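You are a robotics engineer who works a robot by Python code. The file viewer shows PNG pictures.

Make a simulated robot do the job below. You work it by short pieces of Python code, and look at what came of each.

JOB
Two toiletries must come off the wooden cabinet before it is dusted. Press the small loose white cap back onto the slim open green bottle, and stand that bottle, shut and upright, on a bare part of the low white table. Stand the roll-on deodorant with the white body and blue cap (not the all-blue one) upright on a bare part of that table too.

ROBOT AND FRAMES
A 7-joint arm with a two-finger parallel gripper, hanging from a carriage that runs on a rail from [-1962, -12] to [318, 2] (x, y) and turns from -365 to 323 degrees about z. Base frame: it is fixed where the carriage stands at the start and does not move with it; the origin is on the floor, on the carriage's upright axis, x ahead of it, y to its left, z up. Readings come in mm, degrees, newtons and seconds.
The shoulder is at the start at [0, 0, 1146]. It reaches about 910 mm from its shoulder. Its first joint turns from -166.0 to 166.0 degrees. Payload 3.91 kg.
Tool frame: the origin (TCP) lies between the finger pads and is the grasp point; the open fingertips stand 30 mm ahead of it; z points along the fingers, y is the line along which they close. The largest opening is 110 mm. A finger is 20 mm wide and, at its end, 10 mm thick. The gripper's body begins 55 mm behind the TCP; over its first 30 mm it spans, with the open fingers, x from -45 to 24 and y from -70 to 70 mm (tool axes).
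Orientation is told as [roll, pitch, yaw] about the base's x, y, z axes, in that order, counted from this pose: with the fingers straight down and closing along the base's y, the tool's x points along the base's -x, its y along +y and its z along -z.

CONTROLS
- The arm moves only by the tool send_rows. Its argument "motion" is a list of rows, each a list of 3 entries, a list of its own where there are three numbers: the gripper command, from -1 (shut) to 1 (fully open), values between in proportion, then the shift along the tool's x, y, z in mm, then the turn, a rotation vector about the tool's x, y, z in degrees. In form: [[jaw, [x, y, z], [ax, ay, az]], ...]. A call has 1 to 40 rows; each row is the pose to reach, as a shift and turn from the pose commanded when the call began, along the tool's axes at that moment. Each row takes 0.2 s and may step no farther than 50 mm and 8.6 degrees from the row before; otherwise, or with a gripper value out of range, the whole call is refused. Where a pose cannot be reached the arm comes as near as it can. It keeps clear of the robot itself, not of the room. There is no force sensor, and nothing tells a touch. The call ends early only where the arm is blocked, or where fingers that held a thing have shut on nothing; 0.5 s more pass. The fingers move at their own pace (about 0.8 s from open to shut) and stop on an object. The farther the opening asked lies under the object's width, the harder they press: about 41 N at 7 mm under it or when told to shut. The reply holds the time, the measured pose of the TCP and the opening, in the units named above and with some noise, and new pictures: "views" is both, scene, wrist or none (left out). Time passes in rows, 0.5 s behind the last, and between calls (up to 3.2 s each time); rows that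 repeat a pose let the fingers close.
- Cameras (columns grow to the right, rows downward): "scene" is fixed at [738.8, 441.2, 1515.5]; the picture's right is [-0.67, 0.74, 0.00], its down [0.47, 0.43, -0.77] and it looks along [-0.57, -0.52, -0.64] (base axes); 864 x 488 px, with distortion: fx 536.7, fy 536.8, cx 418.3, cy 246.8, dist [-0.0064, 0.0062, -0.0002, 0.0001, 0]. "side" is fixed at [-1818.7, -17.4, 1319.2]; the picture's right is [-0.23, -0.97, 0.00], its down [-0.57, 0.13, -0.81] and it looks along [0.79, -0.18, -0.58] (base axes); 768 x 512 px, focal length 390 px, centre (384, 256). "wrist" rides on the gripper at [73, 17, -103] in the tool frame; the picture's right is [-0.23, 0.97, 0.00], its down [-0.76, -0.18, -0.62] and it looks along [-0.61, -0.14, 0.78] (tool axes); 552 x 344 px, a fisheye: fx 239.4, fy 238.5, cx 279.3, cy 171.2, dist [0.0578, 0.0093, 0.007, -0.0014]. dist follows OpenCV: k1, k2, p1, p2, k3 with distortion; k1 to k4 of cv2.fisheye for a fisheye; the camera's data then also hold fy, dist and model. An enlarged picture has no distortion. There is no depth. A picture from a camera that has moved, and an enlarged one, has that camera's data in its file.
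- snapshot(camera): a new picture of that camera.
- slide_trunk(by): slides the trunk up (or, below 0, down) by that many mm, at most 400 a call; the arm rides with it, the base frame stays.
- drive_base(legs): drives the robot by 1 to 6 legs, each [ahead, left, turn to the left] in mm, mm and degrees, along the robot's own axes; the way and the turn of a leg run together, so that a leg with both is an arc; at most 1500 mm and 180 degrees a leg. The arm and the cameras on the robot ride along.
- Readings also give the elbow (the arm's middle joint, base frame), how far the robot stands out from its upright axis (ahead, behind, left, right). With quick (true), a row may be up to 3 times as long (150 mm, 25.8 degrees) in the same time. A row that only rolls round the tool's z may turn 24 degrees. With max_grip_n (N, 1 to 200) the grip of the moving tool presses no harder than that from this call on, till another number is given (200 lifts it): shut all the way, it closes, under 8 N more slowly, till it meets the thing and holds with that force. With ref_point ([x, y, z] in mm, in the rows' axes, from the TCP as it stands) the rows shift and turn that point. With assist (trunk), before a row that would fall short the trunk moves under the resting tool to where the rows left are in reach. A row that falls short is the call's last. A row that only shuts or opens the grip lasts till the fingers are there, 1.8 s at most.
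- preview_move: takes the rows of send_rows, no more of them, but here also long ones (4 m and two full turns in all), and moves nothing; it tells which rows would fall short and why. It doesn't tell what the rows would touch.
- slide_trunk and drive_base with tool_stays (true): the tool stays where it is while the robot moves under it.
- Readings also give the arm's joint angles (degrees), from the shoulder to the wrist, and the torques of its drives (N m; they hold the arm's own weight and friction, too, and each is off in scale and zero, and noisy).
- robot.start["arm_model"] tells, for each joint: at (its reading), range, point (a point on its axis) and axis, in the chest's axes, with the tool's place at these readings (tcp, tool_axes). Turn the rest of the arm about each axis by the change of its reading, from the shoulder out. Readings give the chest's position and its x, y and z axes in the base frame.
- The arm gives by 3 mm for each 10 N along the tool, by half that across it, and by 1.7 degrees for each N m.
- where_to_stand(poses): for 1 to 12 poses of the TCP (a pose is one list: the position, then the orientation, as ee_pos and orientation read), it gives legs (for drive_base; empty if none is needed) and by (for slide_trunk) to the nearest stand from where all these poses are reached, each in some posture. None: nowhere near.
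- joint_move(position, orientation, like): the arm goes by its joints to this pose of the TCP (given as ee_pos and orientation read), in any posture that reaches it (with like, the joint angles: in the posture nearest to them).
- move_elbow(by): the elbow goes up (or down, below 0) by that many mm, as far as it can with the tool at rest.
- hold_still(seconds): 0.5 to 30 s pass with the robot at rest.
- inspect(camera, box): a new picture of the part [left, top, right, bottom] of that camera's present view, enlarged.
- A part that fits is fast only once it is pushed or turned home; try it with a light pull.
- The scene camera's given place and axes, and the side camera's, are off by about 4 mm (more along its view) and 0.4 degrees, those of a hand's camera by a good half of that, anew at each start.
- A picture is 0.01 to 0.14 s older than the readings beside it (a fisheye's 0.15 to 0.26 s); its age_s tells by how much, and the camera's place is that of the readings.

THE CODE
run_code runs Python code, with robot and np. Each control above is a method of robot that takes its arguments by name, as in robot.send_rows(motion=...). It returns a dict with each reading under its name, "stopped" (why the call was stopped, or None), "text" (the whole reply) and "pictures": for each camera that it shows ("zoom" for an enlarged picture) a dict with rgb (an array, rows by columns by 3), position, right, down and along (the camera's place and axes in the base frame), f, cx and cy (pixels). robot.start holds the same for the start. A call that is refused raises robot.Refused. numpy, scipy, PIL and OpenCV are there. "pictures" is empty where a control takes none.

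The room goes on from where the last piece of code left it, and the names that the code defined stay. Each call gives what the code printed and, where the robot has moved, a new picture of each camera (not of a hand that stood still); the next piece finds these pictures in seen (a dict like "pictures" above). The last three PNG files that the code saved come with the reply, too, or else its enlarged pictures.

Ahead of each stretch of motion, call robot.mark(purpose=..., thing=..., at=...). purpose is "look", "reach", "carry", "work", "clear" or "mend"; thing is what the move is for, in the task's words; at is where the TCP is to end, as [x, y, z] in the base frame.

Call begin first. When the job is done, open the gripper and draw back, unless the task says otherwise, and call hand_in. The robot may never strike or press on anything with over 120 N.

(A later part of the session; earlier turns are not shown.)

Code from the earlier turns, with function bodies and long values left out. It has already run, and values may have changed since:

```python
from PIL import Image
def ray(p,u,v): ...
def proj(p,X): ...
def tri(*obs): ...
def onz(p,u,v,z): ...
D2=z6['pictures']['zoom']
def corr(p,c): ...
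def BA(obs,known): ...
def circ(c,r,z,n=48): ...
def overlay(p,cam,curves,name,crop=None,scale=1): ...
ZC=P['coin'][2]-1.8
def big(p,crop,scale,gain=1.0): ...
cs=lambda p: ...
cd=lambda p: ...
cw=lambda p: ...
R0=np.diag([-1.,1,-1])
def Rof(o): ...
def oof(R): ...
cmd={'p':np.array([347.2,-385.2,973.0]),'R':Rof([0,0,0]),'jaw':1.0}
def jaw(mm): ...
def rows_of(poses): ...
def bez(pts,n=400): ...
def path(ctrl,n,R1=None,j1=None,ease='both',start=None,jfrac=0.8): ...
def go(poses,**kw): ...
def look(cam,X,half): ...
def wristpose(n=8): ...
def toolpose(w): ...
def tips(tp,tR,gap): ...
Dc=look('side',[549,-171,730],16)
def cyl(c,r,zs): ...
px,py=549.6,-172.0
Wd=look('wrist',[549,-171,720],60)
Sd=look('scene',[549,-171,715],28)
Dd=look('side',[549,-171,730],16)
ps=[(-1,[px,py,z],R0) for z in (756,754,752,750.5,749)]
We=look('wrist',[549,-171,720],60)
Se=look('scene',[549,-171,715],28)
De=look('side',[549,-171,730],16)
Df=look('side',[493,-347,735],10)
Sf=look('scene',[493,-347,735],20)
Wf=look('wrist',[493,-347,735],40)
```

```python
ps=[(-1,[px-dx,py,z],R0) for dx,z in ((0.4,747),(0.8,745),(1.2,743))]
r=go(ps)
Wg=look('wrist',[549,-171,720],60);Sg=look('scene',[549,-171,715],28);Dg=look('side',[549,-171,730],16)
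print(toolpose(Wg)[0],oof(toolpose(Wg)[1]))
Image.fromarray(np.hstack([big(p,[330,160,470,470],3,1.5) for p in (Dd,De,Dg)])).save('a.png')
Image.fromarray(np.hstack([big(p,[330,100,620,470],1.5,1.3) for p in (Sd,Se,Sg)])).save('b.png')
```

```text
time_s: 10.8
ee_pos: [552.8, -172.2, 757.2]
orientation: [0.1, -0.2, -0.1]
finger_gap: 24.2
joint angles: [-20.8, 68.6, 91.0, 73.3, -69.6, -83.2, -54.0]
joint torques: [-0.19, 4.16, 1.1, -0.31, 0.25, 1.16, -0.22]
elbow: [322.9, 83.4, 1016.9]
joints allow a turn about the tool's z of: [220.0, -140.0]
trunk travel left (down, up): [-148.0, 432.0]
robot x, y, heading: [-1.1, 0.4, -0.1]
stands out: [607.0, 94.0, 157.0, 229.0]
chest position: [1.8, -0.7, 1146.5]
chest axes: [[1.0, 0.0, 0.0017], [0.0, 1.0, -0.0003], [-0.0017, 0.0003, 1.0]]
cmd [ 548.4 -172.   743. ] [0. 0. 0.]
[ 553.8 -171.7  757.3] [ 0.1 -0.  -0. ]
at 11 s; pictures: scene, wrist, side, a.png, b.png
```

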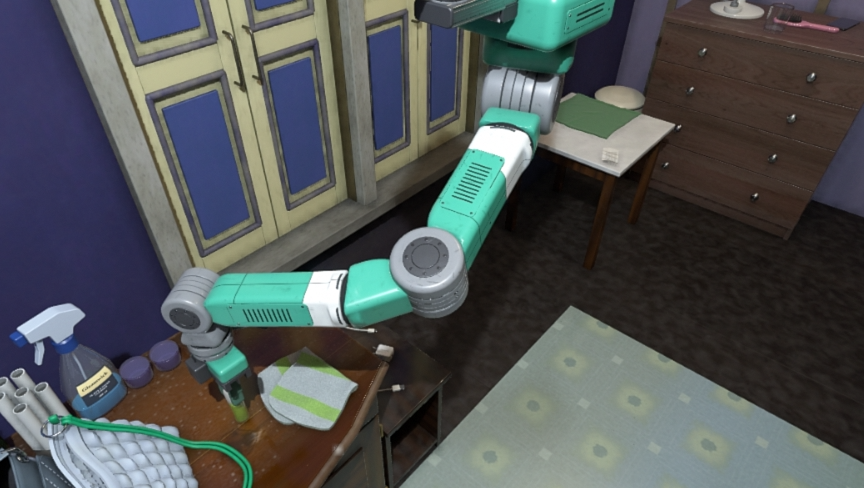

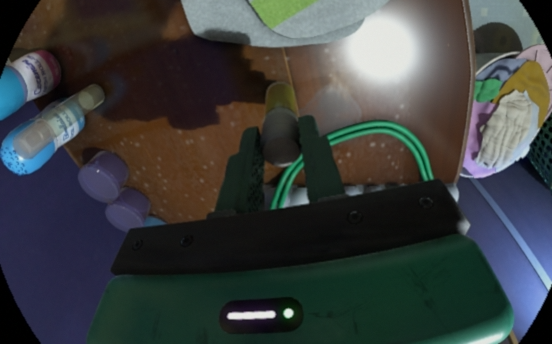

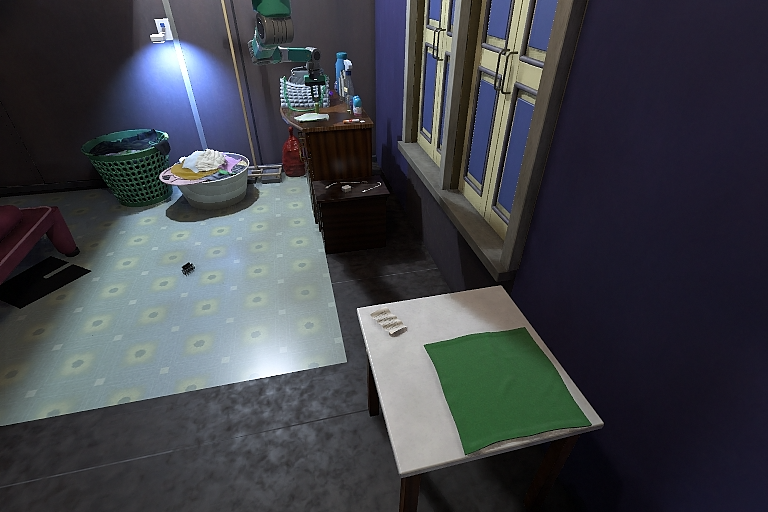

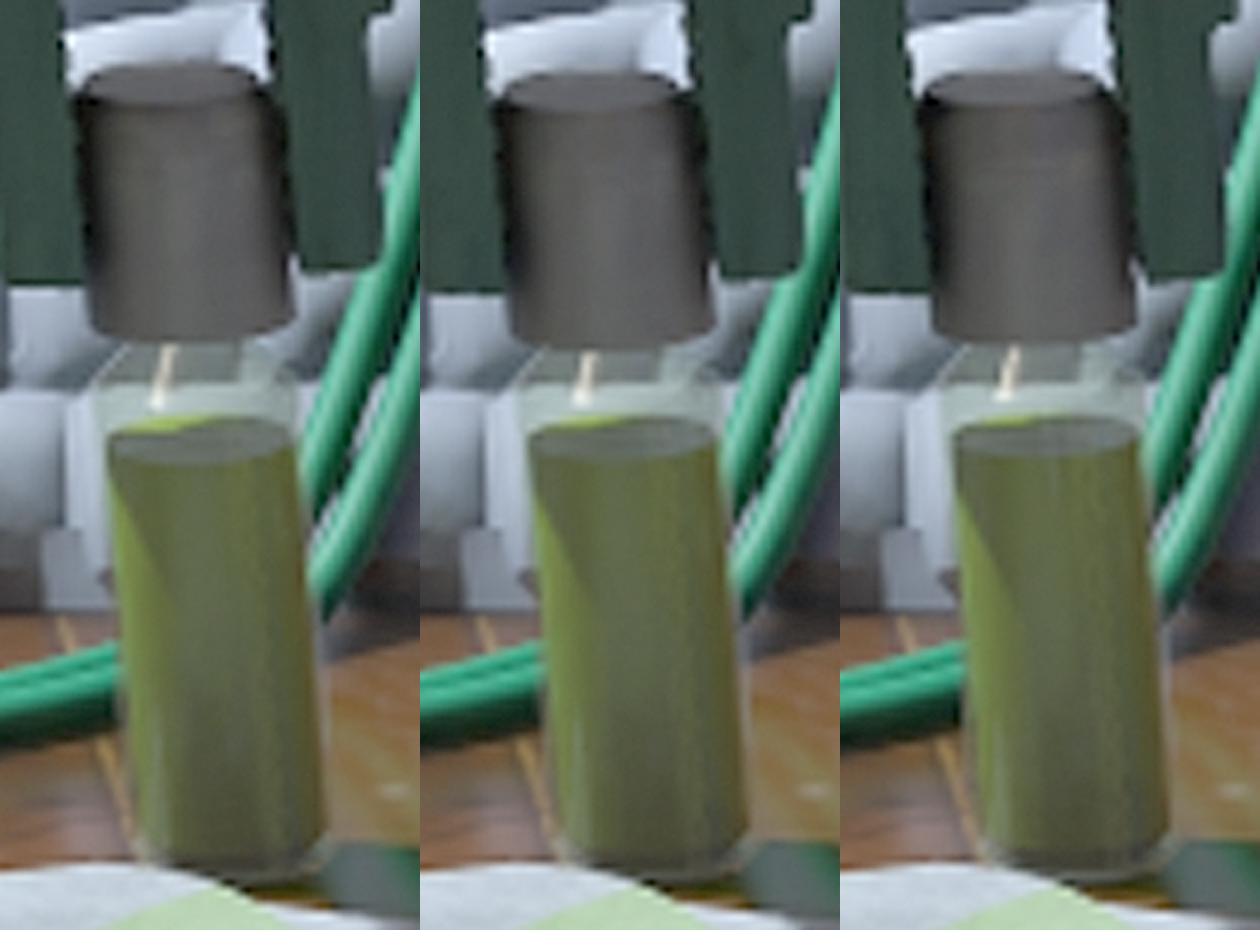

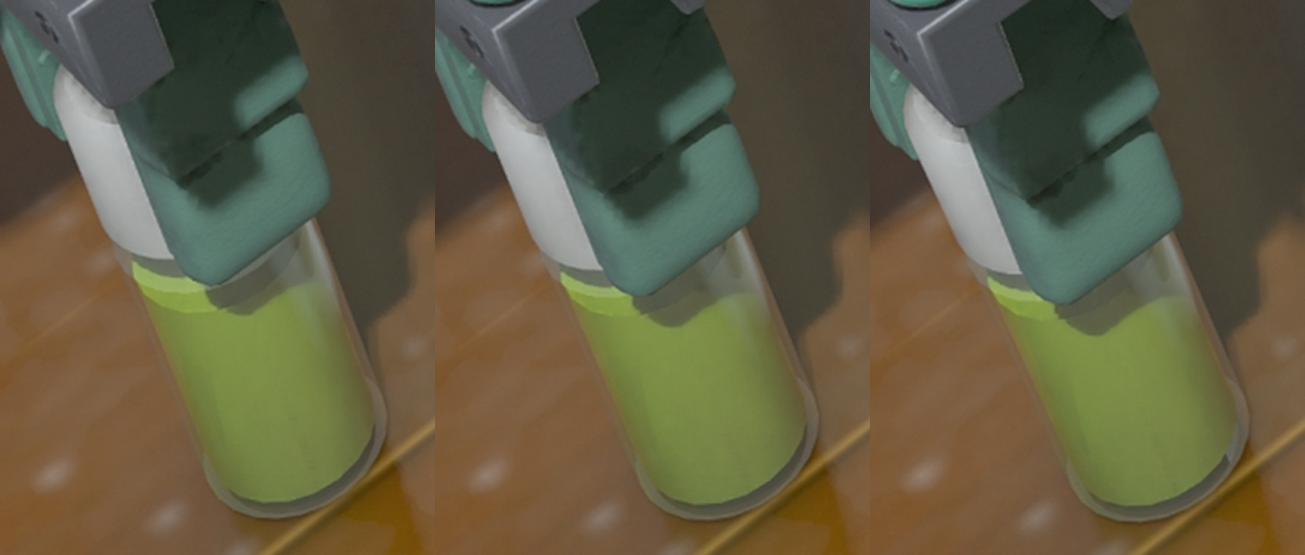

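```python
robot.mark(purpose='work',thing='white cap on the green bottle (light pull)',at=[549.6,-172.0,768])
ps=[(-1,[px-dx,py,z],R0) for dx,z in ((0.6,748),(0,754),(0,759),(0,764),(0,768))]
r=go(ps)
Wh=look('wrist',[549,-171,730],60);Sh=look('scene',[549,-171,715],28);Dh=look('side',[549,-171,730],16)
print(toolpose(Wh)[0],oof(toolpose(Wh)[1]))
Image.fromarray(np.hstack([big(p,[330,130,470,470],2.5,1.5) for p in (Dg,Dh)])).save('a.png')
Image.fromarray(np.hstack([big(p,[330,70,620,470],1.5,1.3) for p in (Sg,Sh)])).save('b.png')
Image.fromarray(np.hstack([big(p,[150,70,420,500],1.5,1.5) for p in (Wd,Wg,Wh)])).save('c.png')
```

```text
time_s: 12.1
ee_pos: [550.9, -170.9, 768.6]
orientation: [0.0, 0.1, 0.0]
finger_gap: 24.0
joint angles: [-21.2, 70.1, 91.3, 74.6, -71.2, -83.7, -54.6]
joint torques: [-0.05, 19.39, -10.19, 2.88, -0.09, 0.14, -0.16]
elbow: [325.1, 85.4, 1023.9]
joints allow a turn about the tool's z of: [230.0, -120.0]
trunk travel left (down, up): [-148.0, 432.0]
robot x, y, heading: [-1.1, 0.4, -0.1]
stands out: [605.0, 94.0, 160.0, 228.0]
chest position: [0.5, 0.5, 1144.2]
chest axes: [[1.0, 0.0, 0.0001], [0.0, 1.0, 0.0], [-0.0001, 0.0, 1.0]]
cmd [ 549.6 -172.   768. ] [0. 0. 0.]
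[ 551.  -171.2  769.2] [ 0.   0.2 -0. ]
at 12 s; pictures: scene, wrist, side, a.png, b.png, c.png
```

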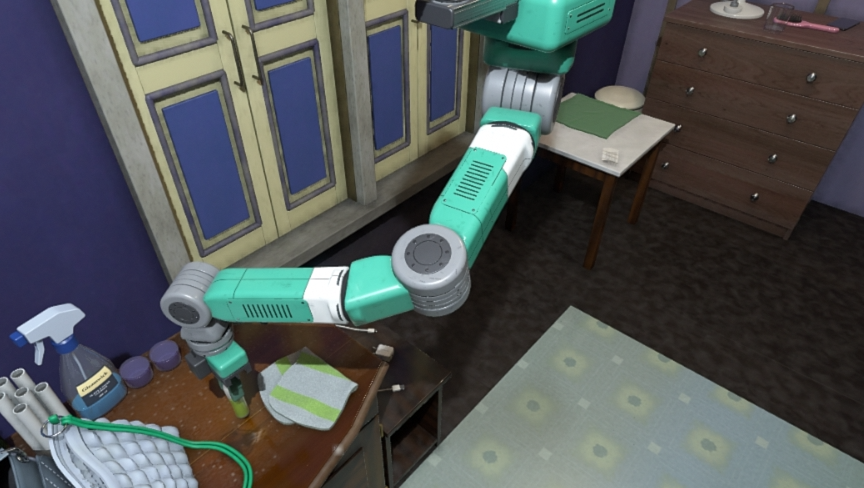

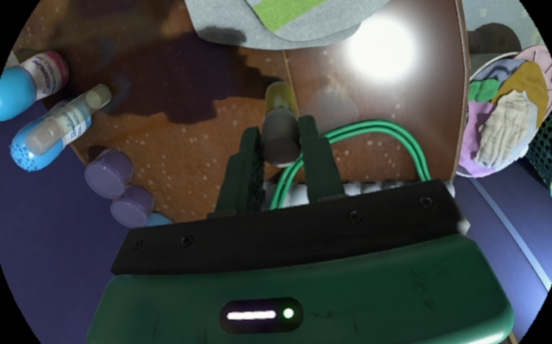

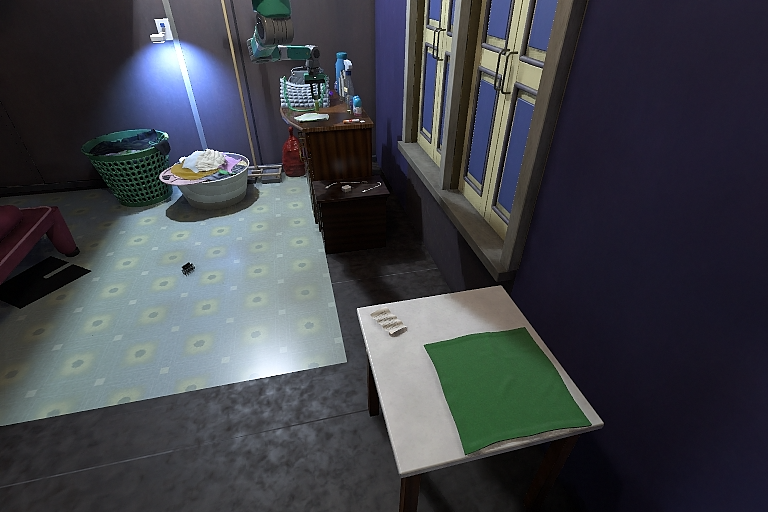

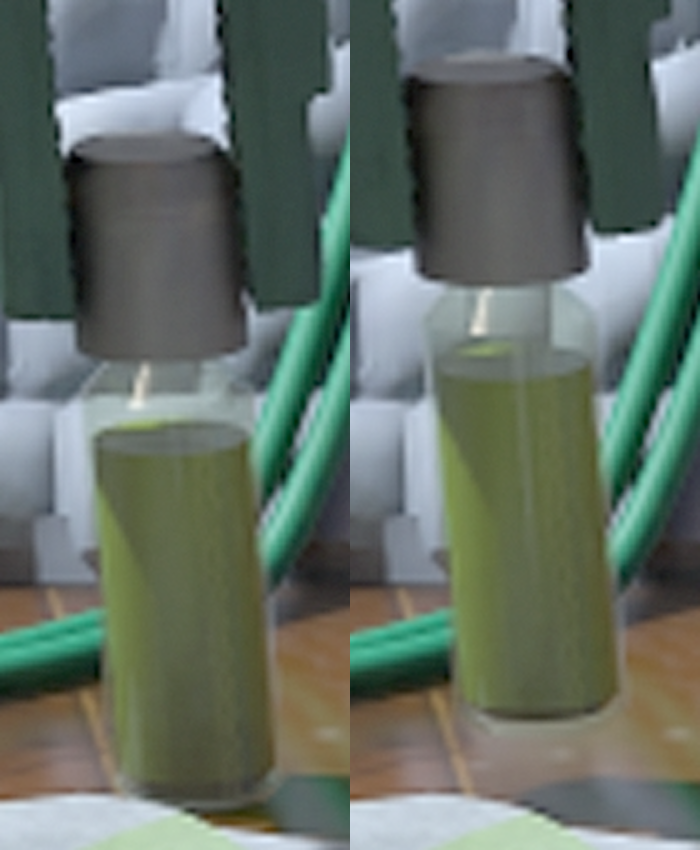

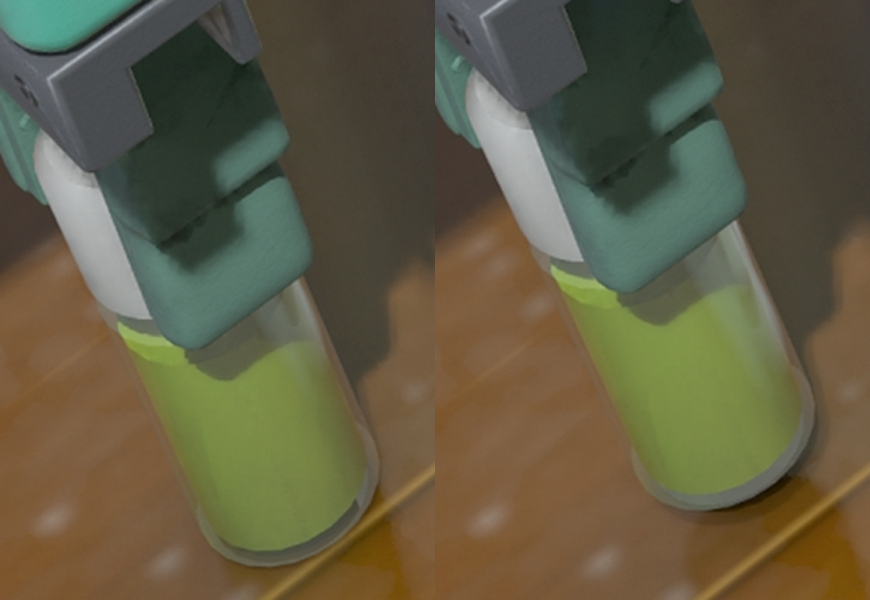

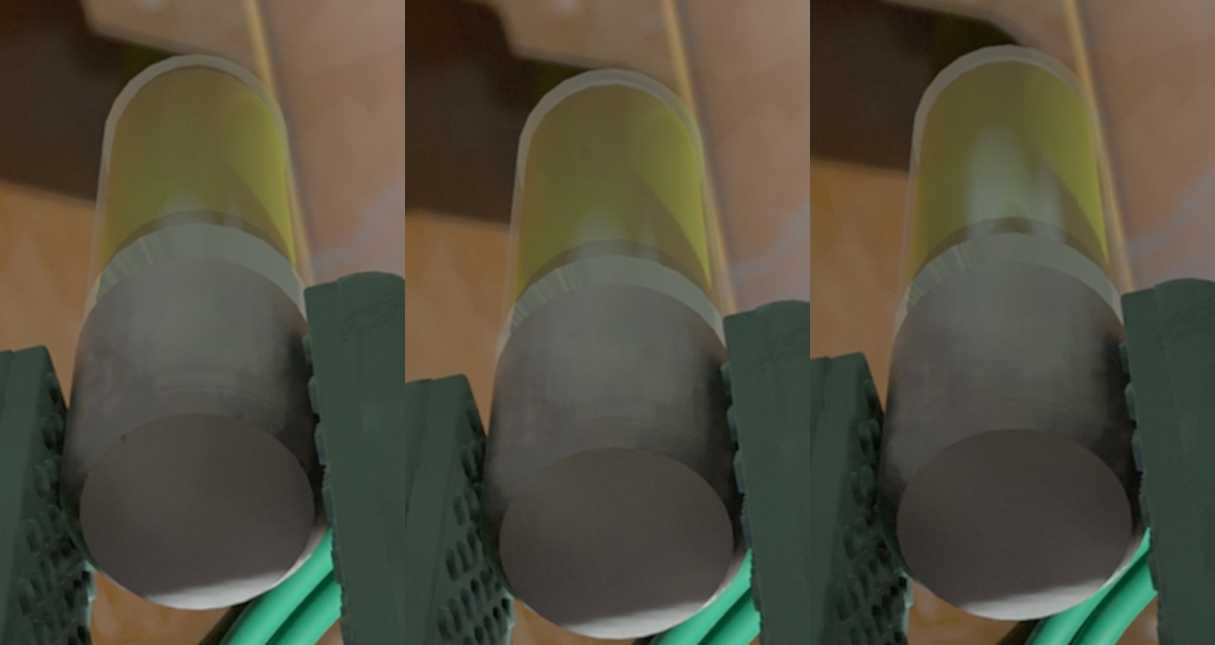

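```python
robot.mark(purpose='carry',thing='shut slim green bottle',at=[-1041,-350,596])
r=go(path([[549.6,-172,815],[500,-200,820]],5))
Wi=look('wrist',[500,-200,780],60)
before=r
r=robot.drive_base(legs=[[-1400,-6,0]])
print(r['text'])
Wj=look('wrist',np.array(r['ee_pos'])+[0,0,-40],60)
Dj=look('side',np.array(r['ee_pos'])+[0,0,-50],35)
Sj=look('scene',np.array(r['ee_pos'])+[0,0,-50],25)
```

```text
time_s: 13.4
ee_pos: [499.6, -198.8, 820.5]
orientation: [0.0, 0.1, 0.0]
finger_gap: 24.0
joint angles: [-23.3, 72.3, 89.9, 88.9, -72.4, -89.8, -65.6]
joint torques: [-0.36, 17.6, -10.86, 2.84, -0.03, 0.17, -0.12]
elbow: [324.3, 99.7, 1039.3]
joints allow a turn about the tool's z of: [240.0, -120.0]
trunk travel left (down, up): [-148.0, 432.0]
robot x, y, heading: [-1.1, 0.4, -0.1]
stands out: [552.0, 94.0, 171.0, 255.0]
chest position: [0.3, 0.5, 1144.7]
chest axes: [[1.0, 0.0, -0.0001], [0.0, 1.0, 0.0], [0.0001, 0.0, 1.0]]
cmd [ 500. -200.  820.] [0. 0. 0.]
time_s: 20.3
ee_pos: [-897.2, -200.8, 819.9]
orientation: [0.0, 0.2, 0.8]
finger_gap: 24.0
joint angles: [-23.3, 72.3, 89.9, 88.8, -72.5, -89.8, -65.4]
joint torques: [0.12, 18.29, -11.41, 3.32, 0.16, 0.27, -0.19]
elbow: [-1074.5, 96.1, 1039.2]
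trunk travel left (down, up): [-149.0, 431.0]
robot x, y, heading: [-1402.7, -9.5, 0.7]
stands out: [552.0, 94.0, 171.0, 255.0]
chest position: [-1401.0, -9.1, 1146.1]
chest axes: [[0.9999, 0.0144, -0.0007], [-0.0144, 0.9999, -0.0001], [0.0007, 0.0001, 1.0]]
at 21 s; pictures: scene, wrist, side, 094_zoom.png, 096_zoom.png, 098_zoom.png
```

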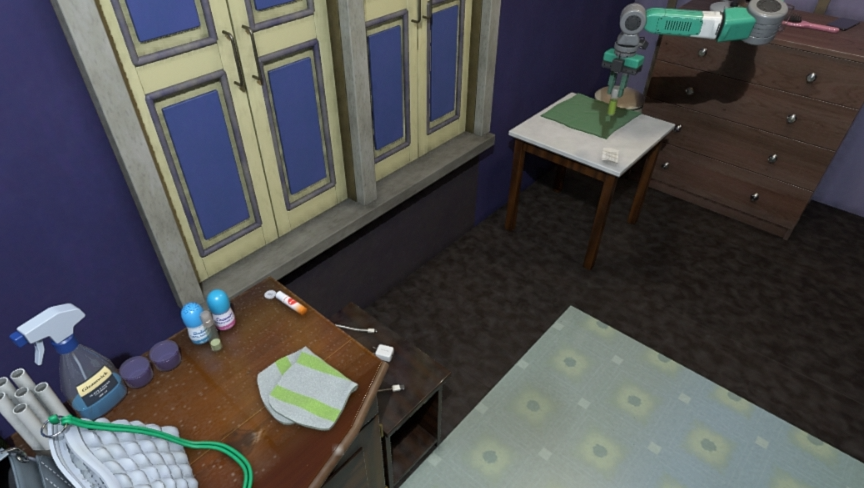

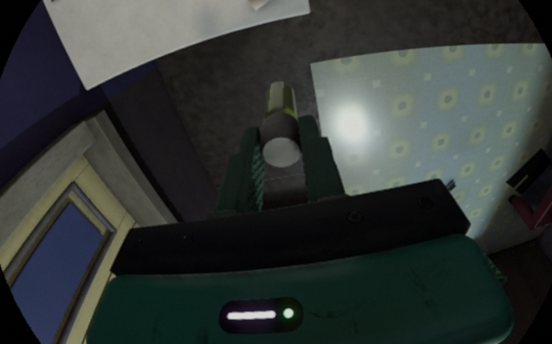

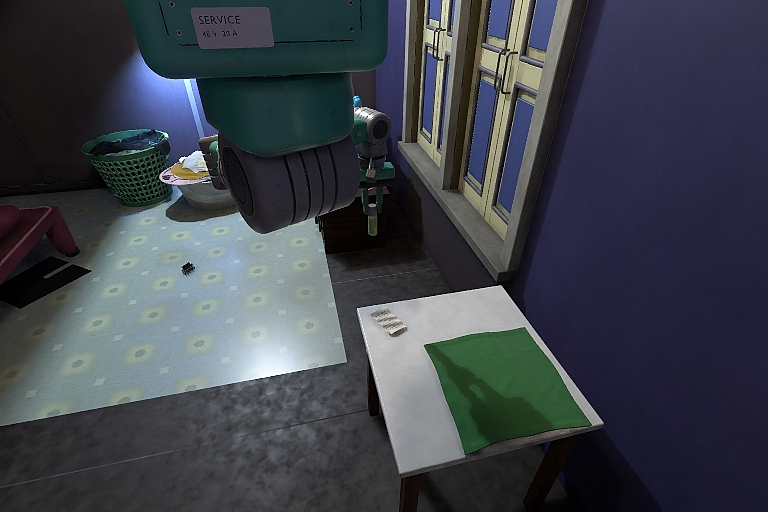

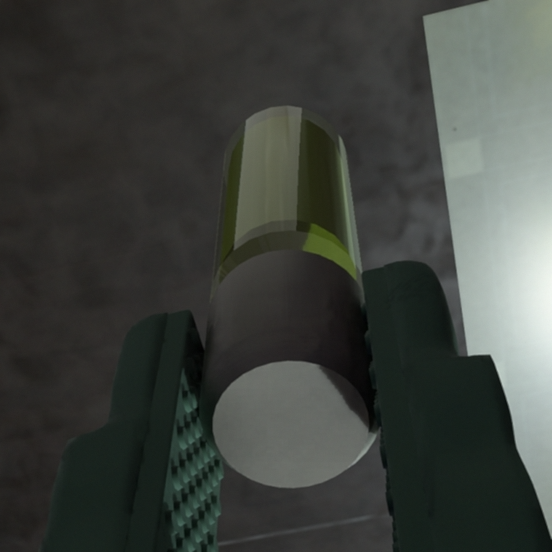

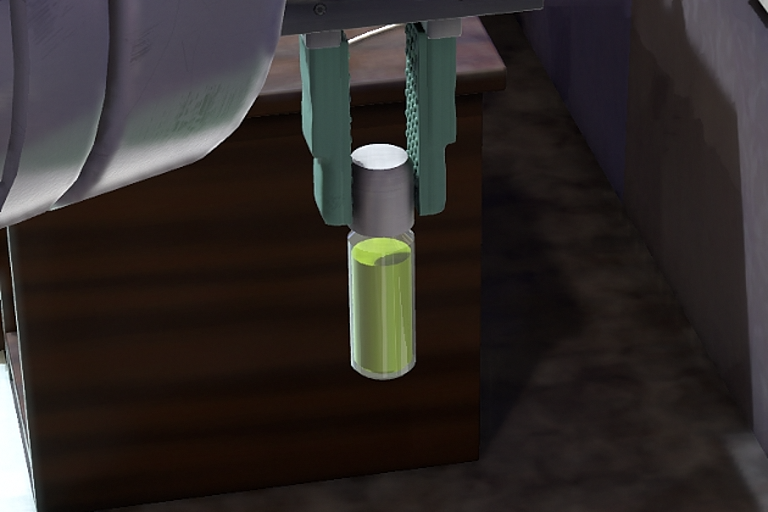

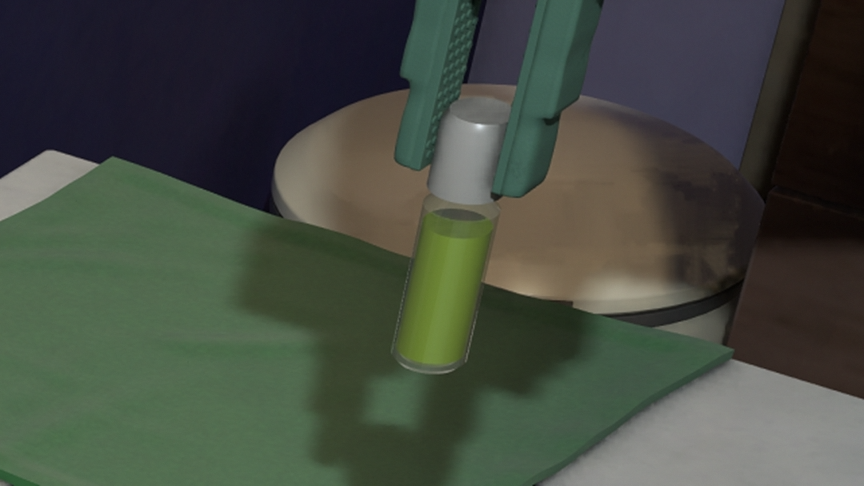

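```python
def intool(w,u,v,z):
    tp,tR=toolpose(w);o,d=ray(cw(w),u,v);o=tR.T@(o-tp);d=tR.T@d
    return o+d*(z-o[2])/d[2]
for w,f,a,b_ in ((Wd,(280,107),(281,346),(282,473)),(Wj,(286,105),(291,361),(292,487))):
    F=intool(w,*f,97);A=intool(w,*a,9.5);B_=intool(w,*b_,9.5)
    print(F,A,B_,'tilt',np.degrees(np.arctan((F[0]-12.0-(A[0]+B_[0])/2)/87.5)))
tp,tR=toolpose(Wj);print(tp,oof(tR))
print('cap top by fixed cams',tri((cd(Dj),380,156),(cs(Sj),481,109)),'by arm',tp+tR@((A+B_)/2))
Wk=robot.inspect(camera='wrist',box=[50,0,170,110])['pictures']['zoom']
Wl=robot.inspect(camera='wrist',box=[240,0,330,70])['pictures']['zoom']
Sk=robot.inspect(camera='scene',box=[495,85,690,190])['pictures']['zoom']
```

```text
[12.   3.5 97. ] [10.5  2.8  9.5] [-9.1 -1.6  9.5] tilt -0.4595646888788914
[14.4  3.4 97. ] [9.7 2.7 9.5] [-10.   -1.7   9.5] tilt 1.626530282824795
[-895.7 -200.5  821. ] [0.  0.2 0.8]
cap top by fixed cams (array([-897.6, -200.5,  811.7]), [0.3, 0.3]) by arm [-895.6 -200.   811.5]
at 21 s; pictures: 100_zoom.png, 101_zoom.png, 102_zoom.png
```

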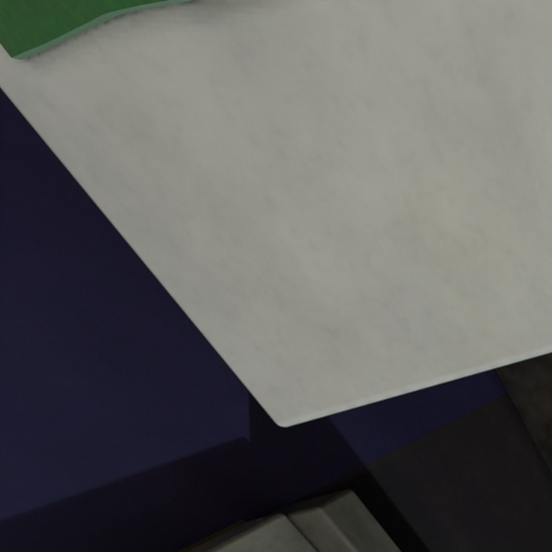

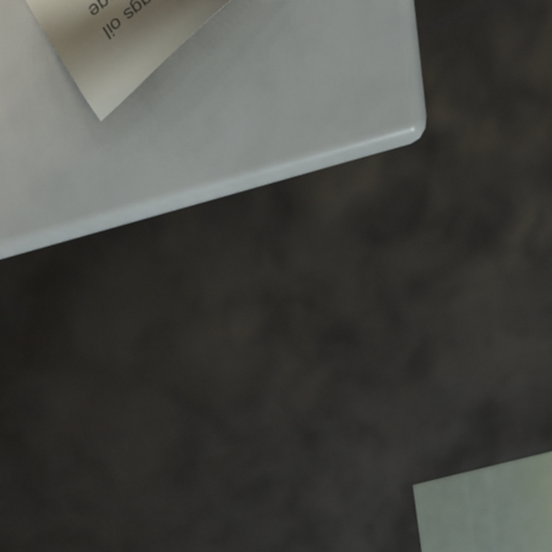

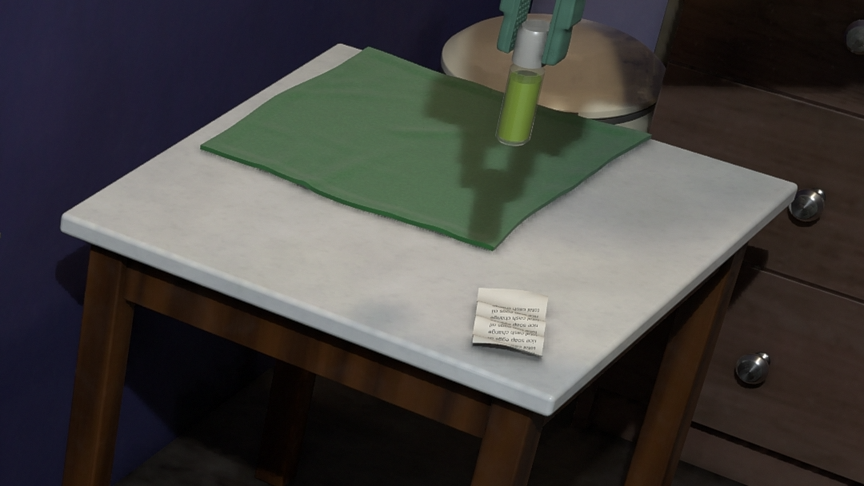

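```python
print('A',tri((cs(Sk),548,398),(cd(D2),100,89),(cw(Wl),414,130)),'D',tri((cs(Sk),65,215),(cd(D2),433,37),(cw(Wk),284,422)),'B',tri((cs(Sk),794,184),(cd(D2),198,472)))
cmd['p']=np.array([-896.7,-201.4,820.0]);cmd['R']=Rof([0,0,0.8])
Rp=Rof([0,-2.0,0.8])
ps=path([[-1043,-350,740],[-1043,-350,610]],11,R1=Rp)
print(robot.preview_move(motion=rows_of(ps+[(-1,[-1043,-350,590],Rp)]))['text'])
r=go(ps)
X=np.array(r['ee_pos'])
Wm=look('wrist',X+[0,0,-60],60);Dm=look('side',X+[0,0,-70],30);Sm=look('scene',X+[0,0,-70],22)
print(toolpose(Wm)[0],oof(toolpose(Wm)[1]))
```

```text
A (array([-953. , -140.3,  496.2]), [0.4, 0.5, 0.3]) D (array([-951.5, -611.4,  495.7]), [1.8, 2.2, 3.1]) B (array([-1448.6,  -140.8,   497.2]), [1.2, 1.2])
every row is in reach
time_s: 23.4
ee_pos: [-1042.2, -348.6, 611.1]
orientation: [0.0, -1.6, 0.9]
finger_gap: 24.0
joint angles: [-2.7, 54.0, 101.5, 78.5, -53.9, -73.8, -85.0]
joint torques: [0.56, 14.94, -9.19, 4.53, 0.09, 0.24, -0.15]
elbow: [-1114.3, -29.0, 933.4]
joints allow a turn about the tool's z of: [270.0, -110.0]
trunk travel left (down, up): [-149.0, 431.0]
robot x, y, heading: [-1402.3, -9.5, 0.7]
stands out: [396.0, 94.0, 94.0, 400.0]
chest position: [-1400.2, -9.5, 1146.0]
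chest axes: [[0.9999, 0.0144, 0.0], [-0.0144, 0.9999, 0.0001], [0.0, -0.0001, 1.0]]
cmd [-1043.  -350.   610.] [ 0.  -2.   0.8]
[-1042.9  -349.3   611.8] [-0.1 -1.6  0.8]
at 24 s; pictures: scene, wrist, side, 106_zoom.png, 108_zoom.png, 110_zoom.png
```

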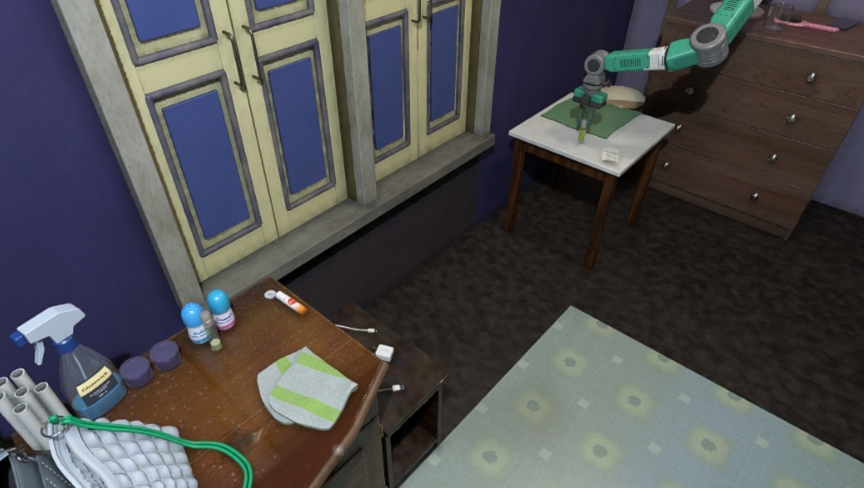

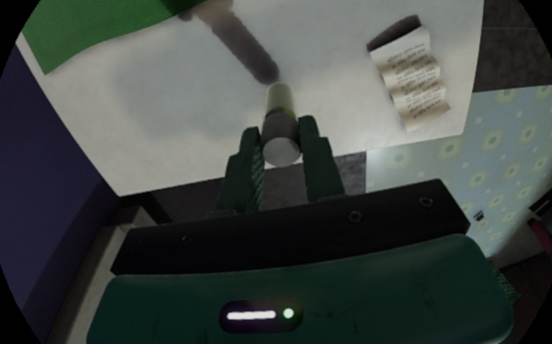

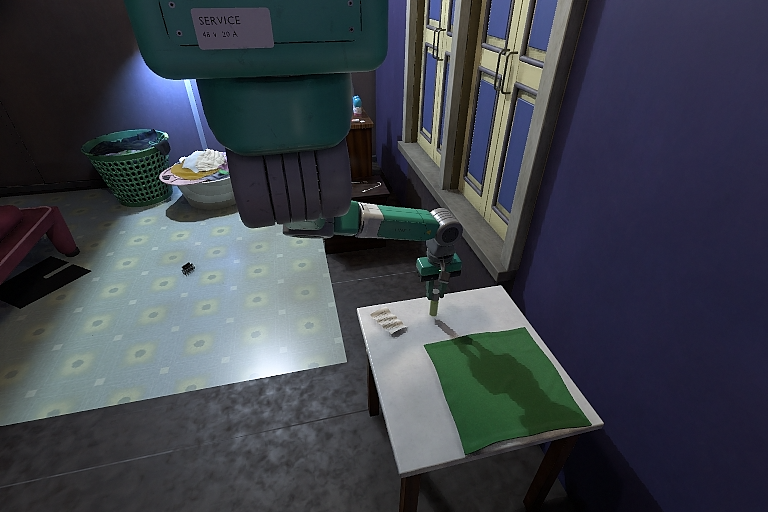

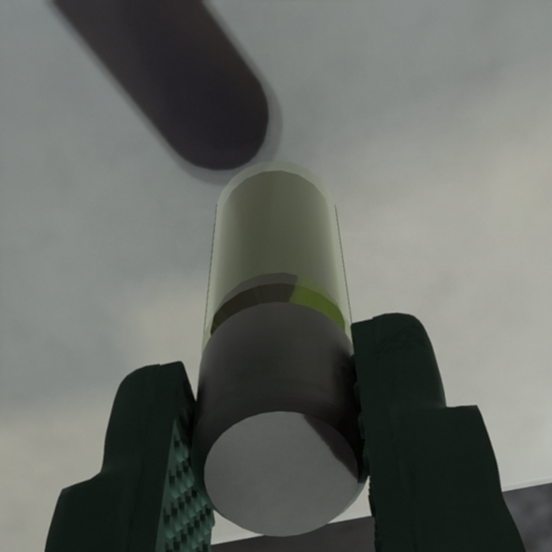

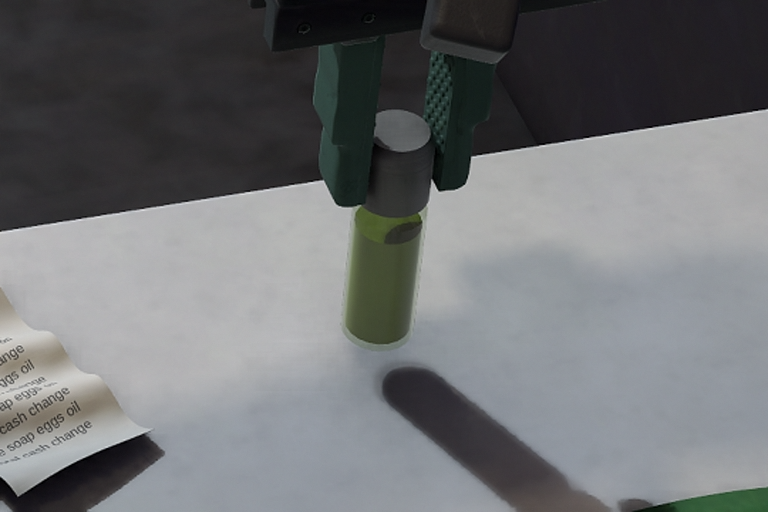

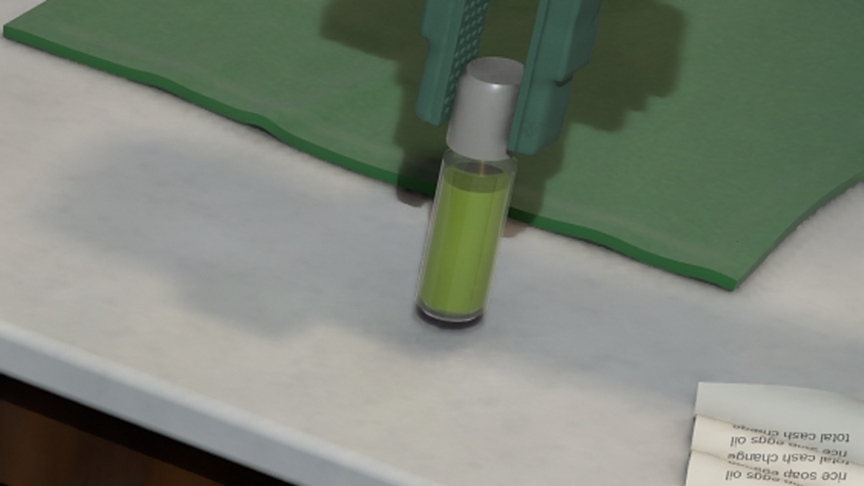

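```python
print('shadow',tri((cw(Wm),219,119),(cd(Dm),410,389)))
print('foot',tri((cd(Dm),376,328),(cs(Sm),451,312)),'top',tri((cd(Dm),402,130),(cs(Sm),495,70)))
```

```text
shadow (array([-1058.3,  -357. ,   493.8]), [0.6, 0.6])
foot (array([-1043.8,  -346.7,   510.6]), [1.0, 1.0]) top (array([-1044.4,  -348.7,   600.8]), [0.5, 0.5])
at 24 s; pictures: none, as the robot has not moved
```

```python
r=go([(-1,[-1043,-350,z],Rp) for z in (605,600,596,593.5,592)])
X=np.array(r['ee_pos'])
Wm=look('wrist',X+[0,0,-60],60);Dm=look('side',X+[0,0,-55],30);Sm=look('scene',X+[0,0,-55],22)
print(toolpose(Wm)[0],oof(toolpose(Wm)[1]))
```

```text
time_s: 24.7
ee_pos: [-1043.2, -349.5, 597.7]
orientation: [0.1, -1.5, 0.8]
finger_gap: 24.0
joint angles: [-1.6, 52.9, 101.2, 75.7, -53.5, -72.6, -83.9]
joint torques: [-0.07, 11.91, -6.55, 2.08, 0.36, 0.58, -0.15]
elbow: [-1121.2, -31.4, 923.4]
joints allow a turn about the tool's z of: [260.0, -110.0]
trunk travel left (down, up): [-149.0, 431.0]
robot x, y, heading: [-1402.3, -9.5, 0.7]
stands out: [396.0, 94.0, 94.0, 402.0]
chest position: [-1400.1, -9.7, 1146.2]
chest axes: [[0.9999, 0.0144, 0.0002], [-0.0144, 0.9999, -0.0001], [-0.0002, 0.0001, 1.0]]
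cmd [-1043.  -350.   592.] [ 0.  -2.   0.8]
[-1043.2  -350.1   598.1] [ 0.2 -1.5  0.8]
at 25 s; pictures: scene, wrist, side, 114_zoom.png, 116_zoom.png, 118_zoom.png
```

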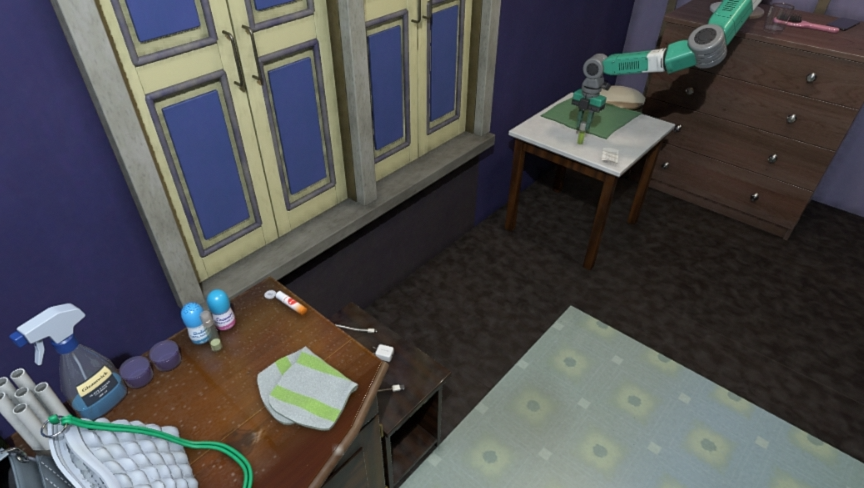

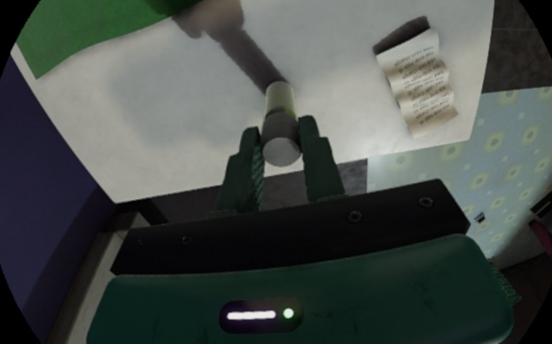

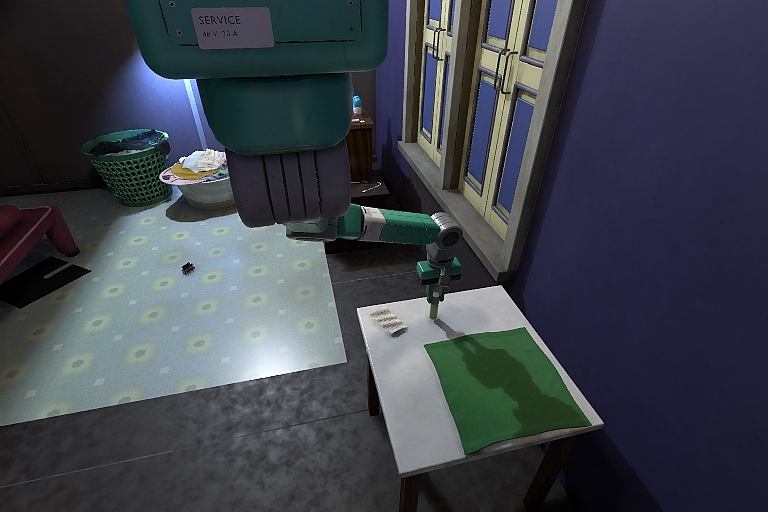

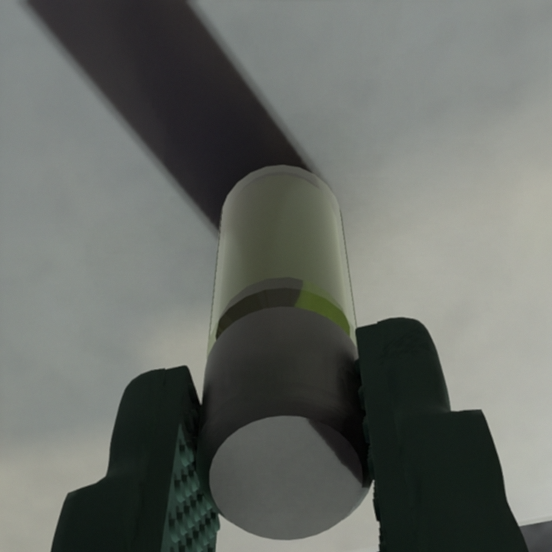

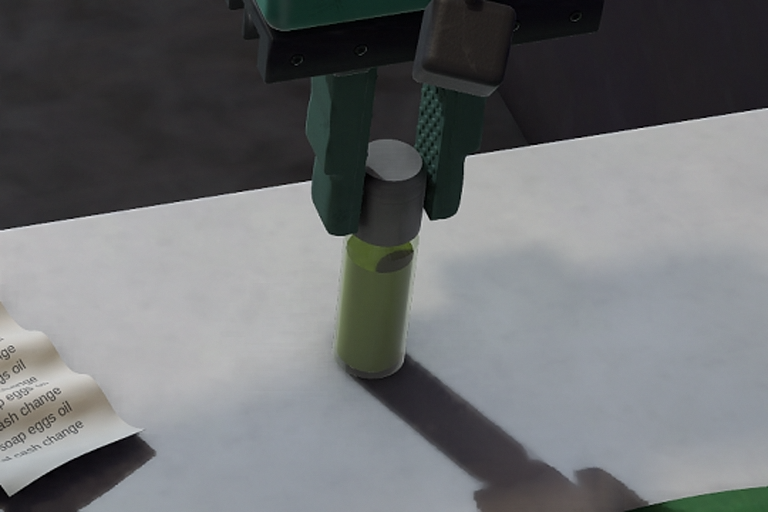

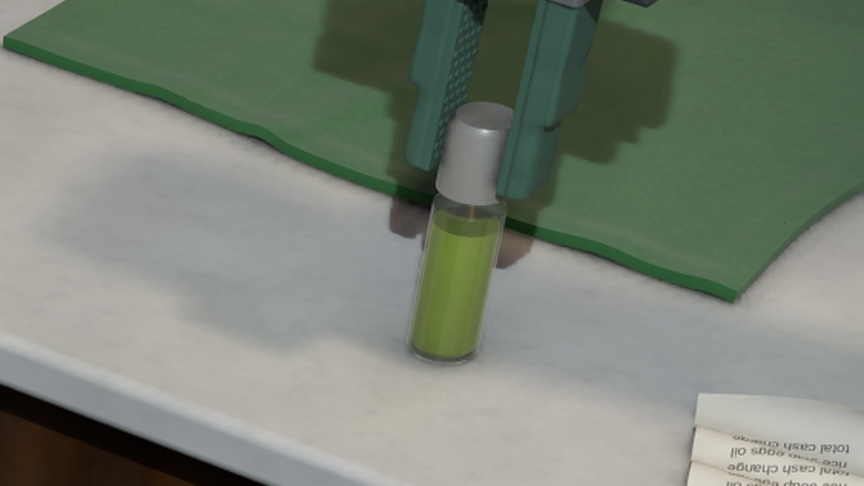

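```python
robot.mark(purpose='clear',thing='shut slim green bottle',at=[-990,-395,820])
p0=np.array([-1043,-350,596.0])
ps=[(jaw(46),p0,Rp)]
ps+=path([[-1043,-350,700],[-1043,-350,760],[-990,-395,820]],9,R1=Rof([0,0,0.8]),j1=jaw(68),start={'p':p0,'R':Rp,'jaw':jaw(46)},jfrac=0.3)
r=go(ps)
Dn=look('side',[-1043,-350,540],30);Sn=look('scene',[-1043,-350,540],22)
So=look('scene',[460,-385,705],32)
```

```text
time_s: 27.2
ee_pos: [-991.1, -393.5, 821.4]
orientation: [-0.2, 0.0, 0.7]
finger_gap: 68.0
joint angles: [2.2, 69.8, 85.1, 83.1, -69.3, -92.0, -84.0]
joint torques: [-0.04, 19.02, -10.99, 3.41, 0.16, 0.23, -0.19]
elbow: [-1066.8, -55.6, 1027.3]
joints allow a turn about the tool's z of: [250.0, -100.0]
trunk travel left (down, up): [-149.0, 431.0]
robot x, y, heading: [-1402.3, -9.5, 0.7]
stands out: [449.0, 94.0, 94.0, 446.0]
chest position: [-1400.3, -9.4, 1146.1]
chest axes: [[0.9999, 0.0144, 0.0], [-0.0144, 0.9999, 0.0001], [0.0001, -0.0001, 1.0]]
cmd [-990. -395.  820.] [0.  0.  0.8]
at 27 s; pictures: scene, wrist, side, 122_zoom.png, 124_zoom.png, 126_zoom.png
```

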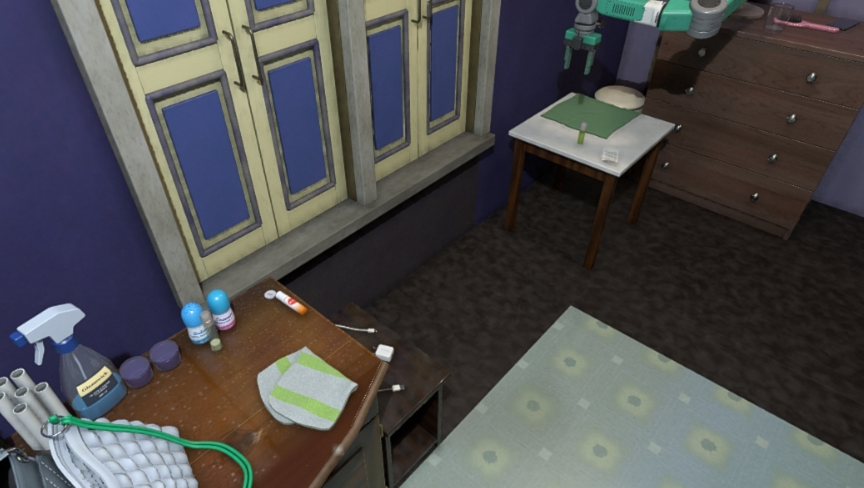

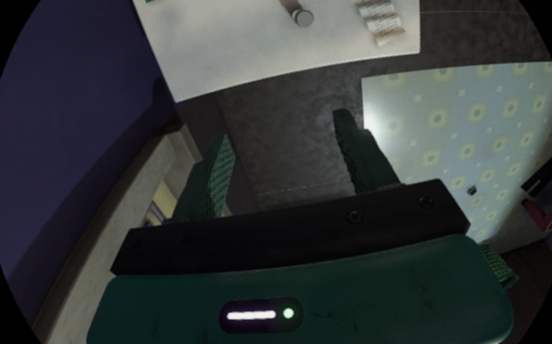

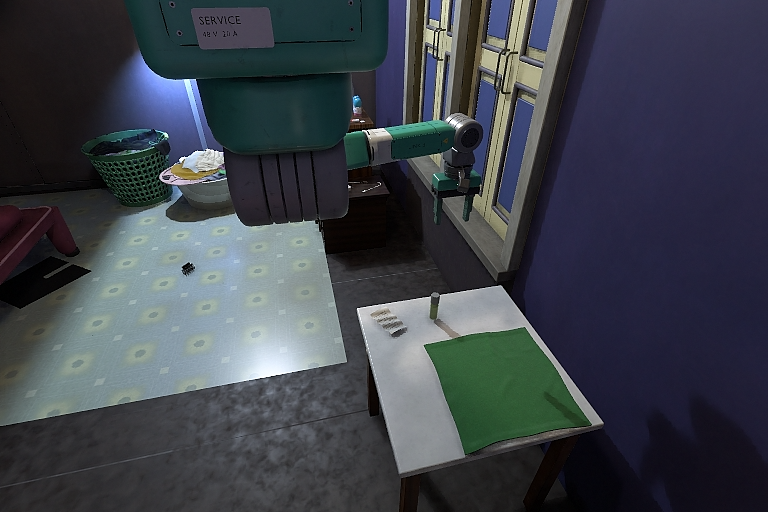

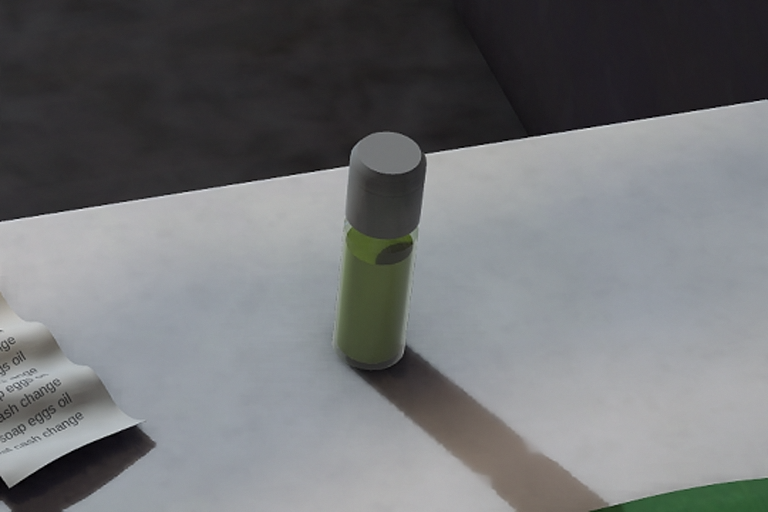

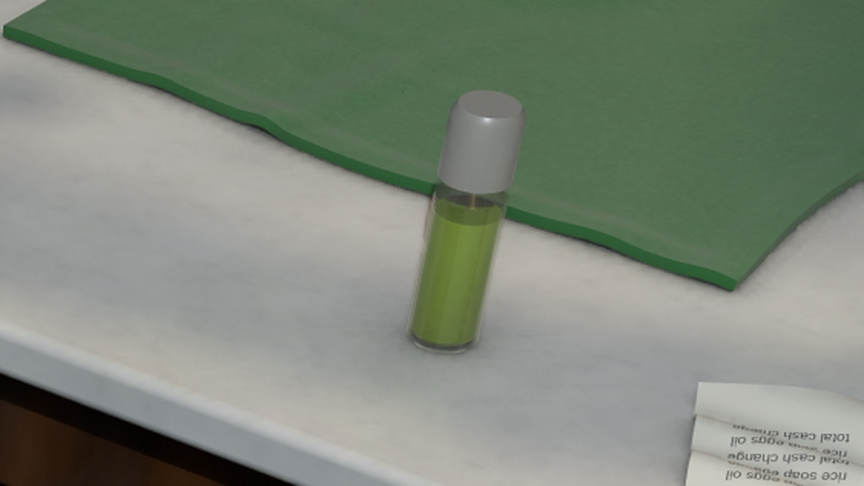

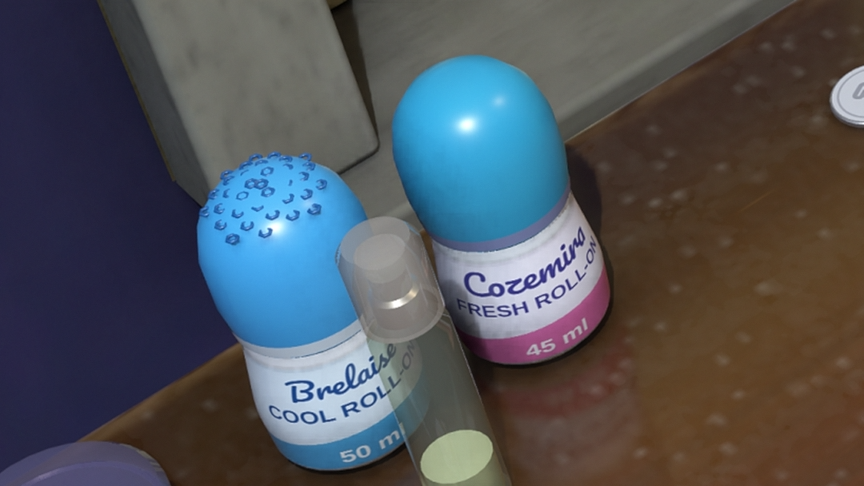

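```python
robot.mark(purpose='reach',thing='roll-on deodorant with the white body and blue cap',at=[446,-391,722])
r=robot.drive_base(legs=[[1410,0,-0.7]])
print(r['text'])
Wp=look('wrist',[460,-385,720],60);Dp=look('side',[446,-391,735],20);Sp=look('scene',[446,-391,735],40)
tp,tR=toolpose(Wp);print(tp,oof(tR))
ro=[446,-391.3]
cv=cyl(ro,21,[ZC+8,ZC+50,ZC+65])+cyl(ro,5,[756])+tips(tp,tR,68)
overlay(Wp,'w',cv,'a.png');overlay(Dp,'d',cv,'b.png');overlay(So,'s',cv,'c.png')
```

```text
time_s: 34.3
ee_pos: [413.8, -395.1, 820.6]
orientation: [-0.3, 0.0, -0.6]
finger_gap: 68.0
joint angles: [2.2, 69.8, 85.1, 83.2, -69.3, -92.0, -84.1]
joint torques: [-0.54, 18.36, -10.31, 3.41, 0.01, 0.12, -0.25]
elbow: [343.6, -54.3, 1024.2]
trunk travel left (down, up): [-148.0, 432.0]
robot x, y, heading: [14.3, 0.6, -0.5]
stands out: [448.0, 94.0, 94.0, 446.0]
chest position: [14.7, 0.2, 1146.0]
chest axes: [[0.9999, -0.0117, -0.0001], [0.0117, 0.9999, -0.0003], [0.0001, 0.0003, 1.0]]
[ 413.  -396.4  822.1] [-0.2 -0.  -0.6]
at 34 s; pictures: scene, wrist, side, a.png, b.png, c.png
```

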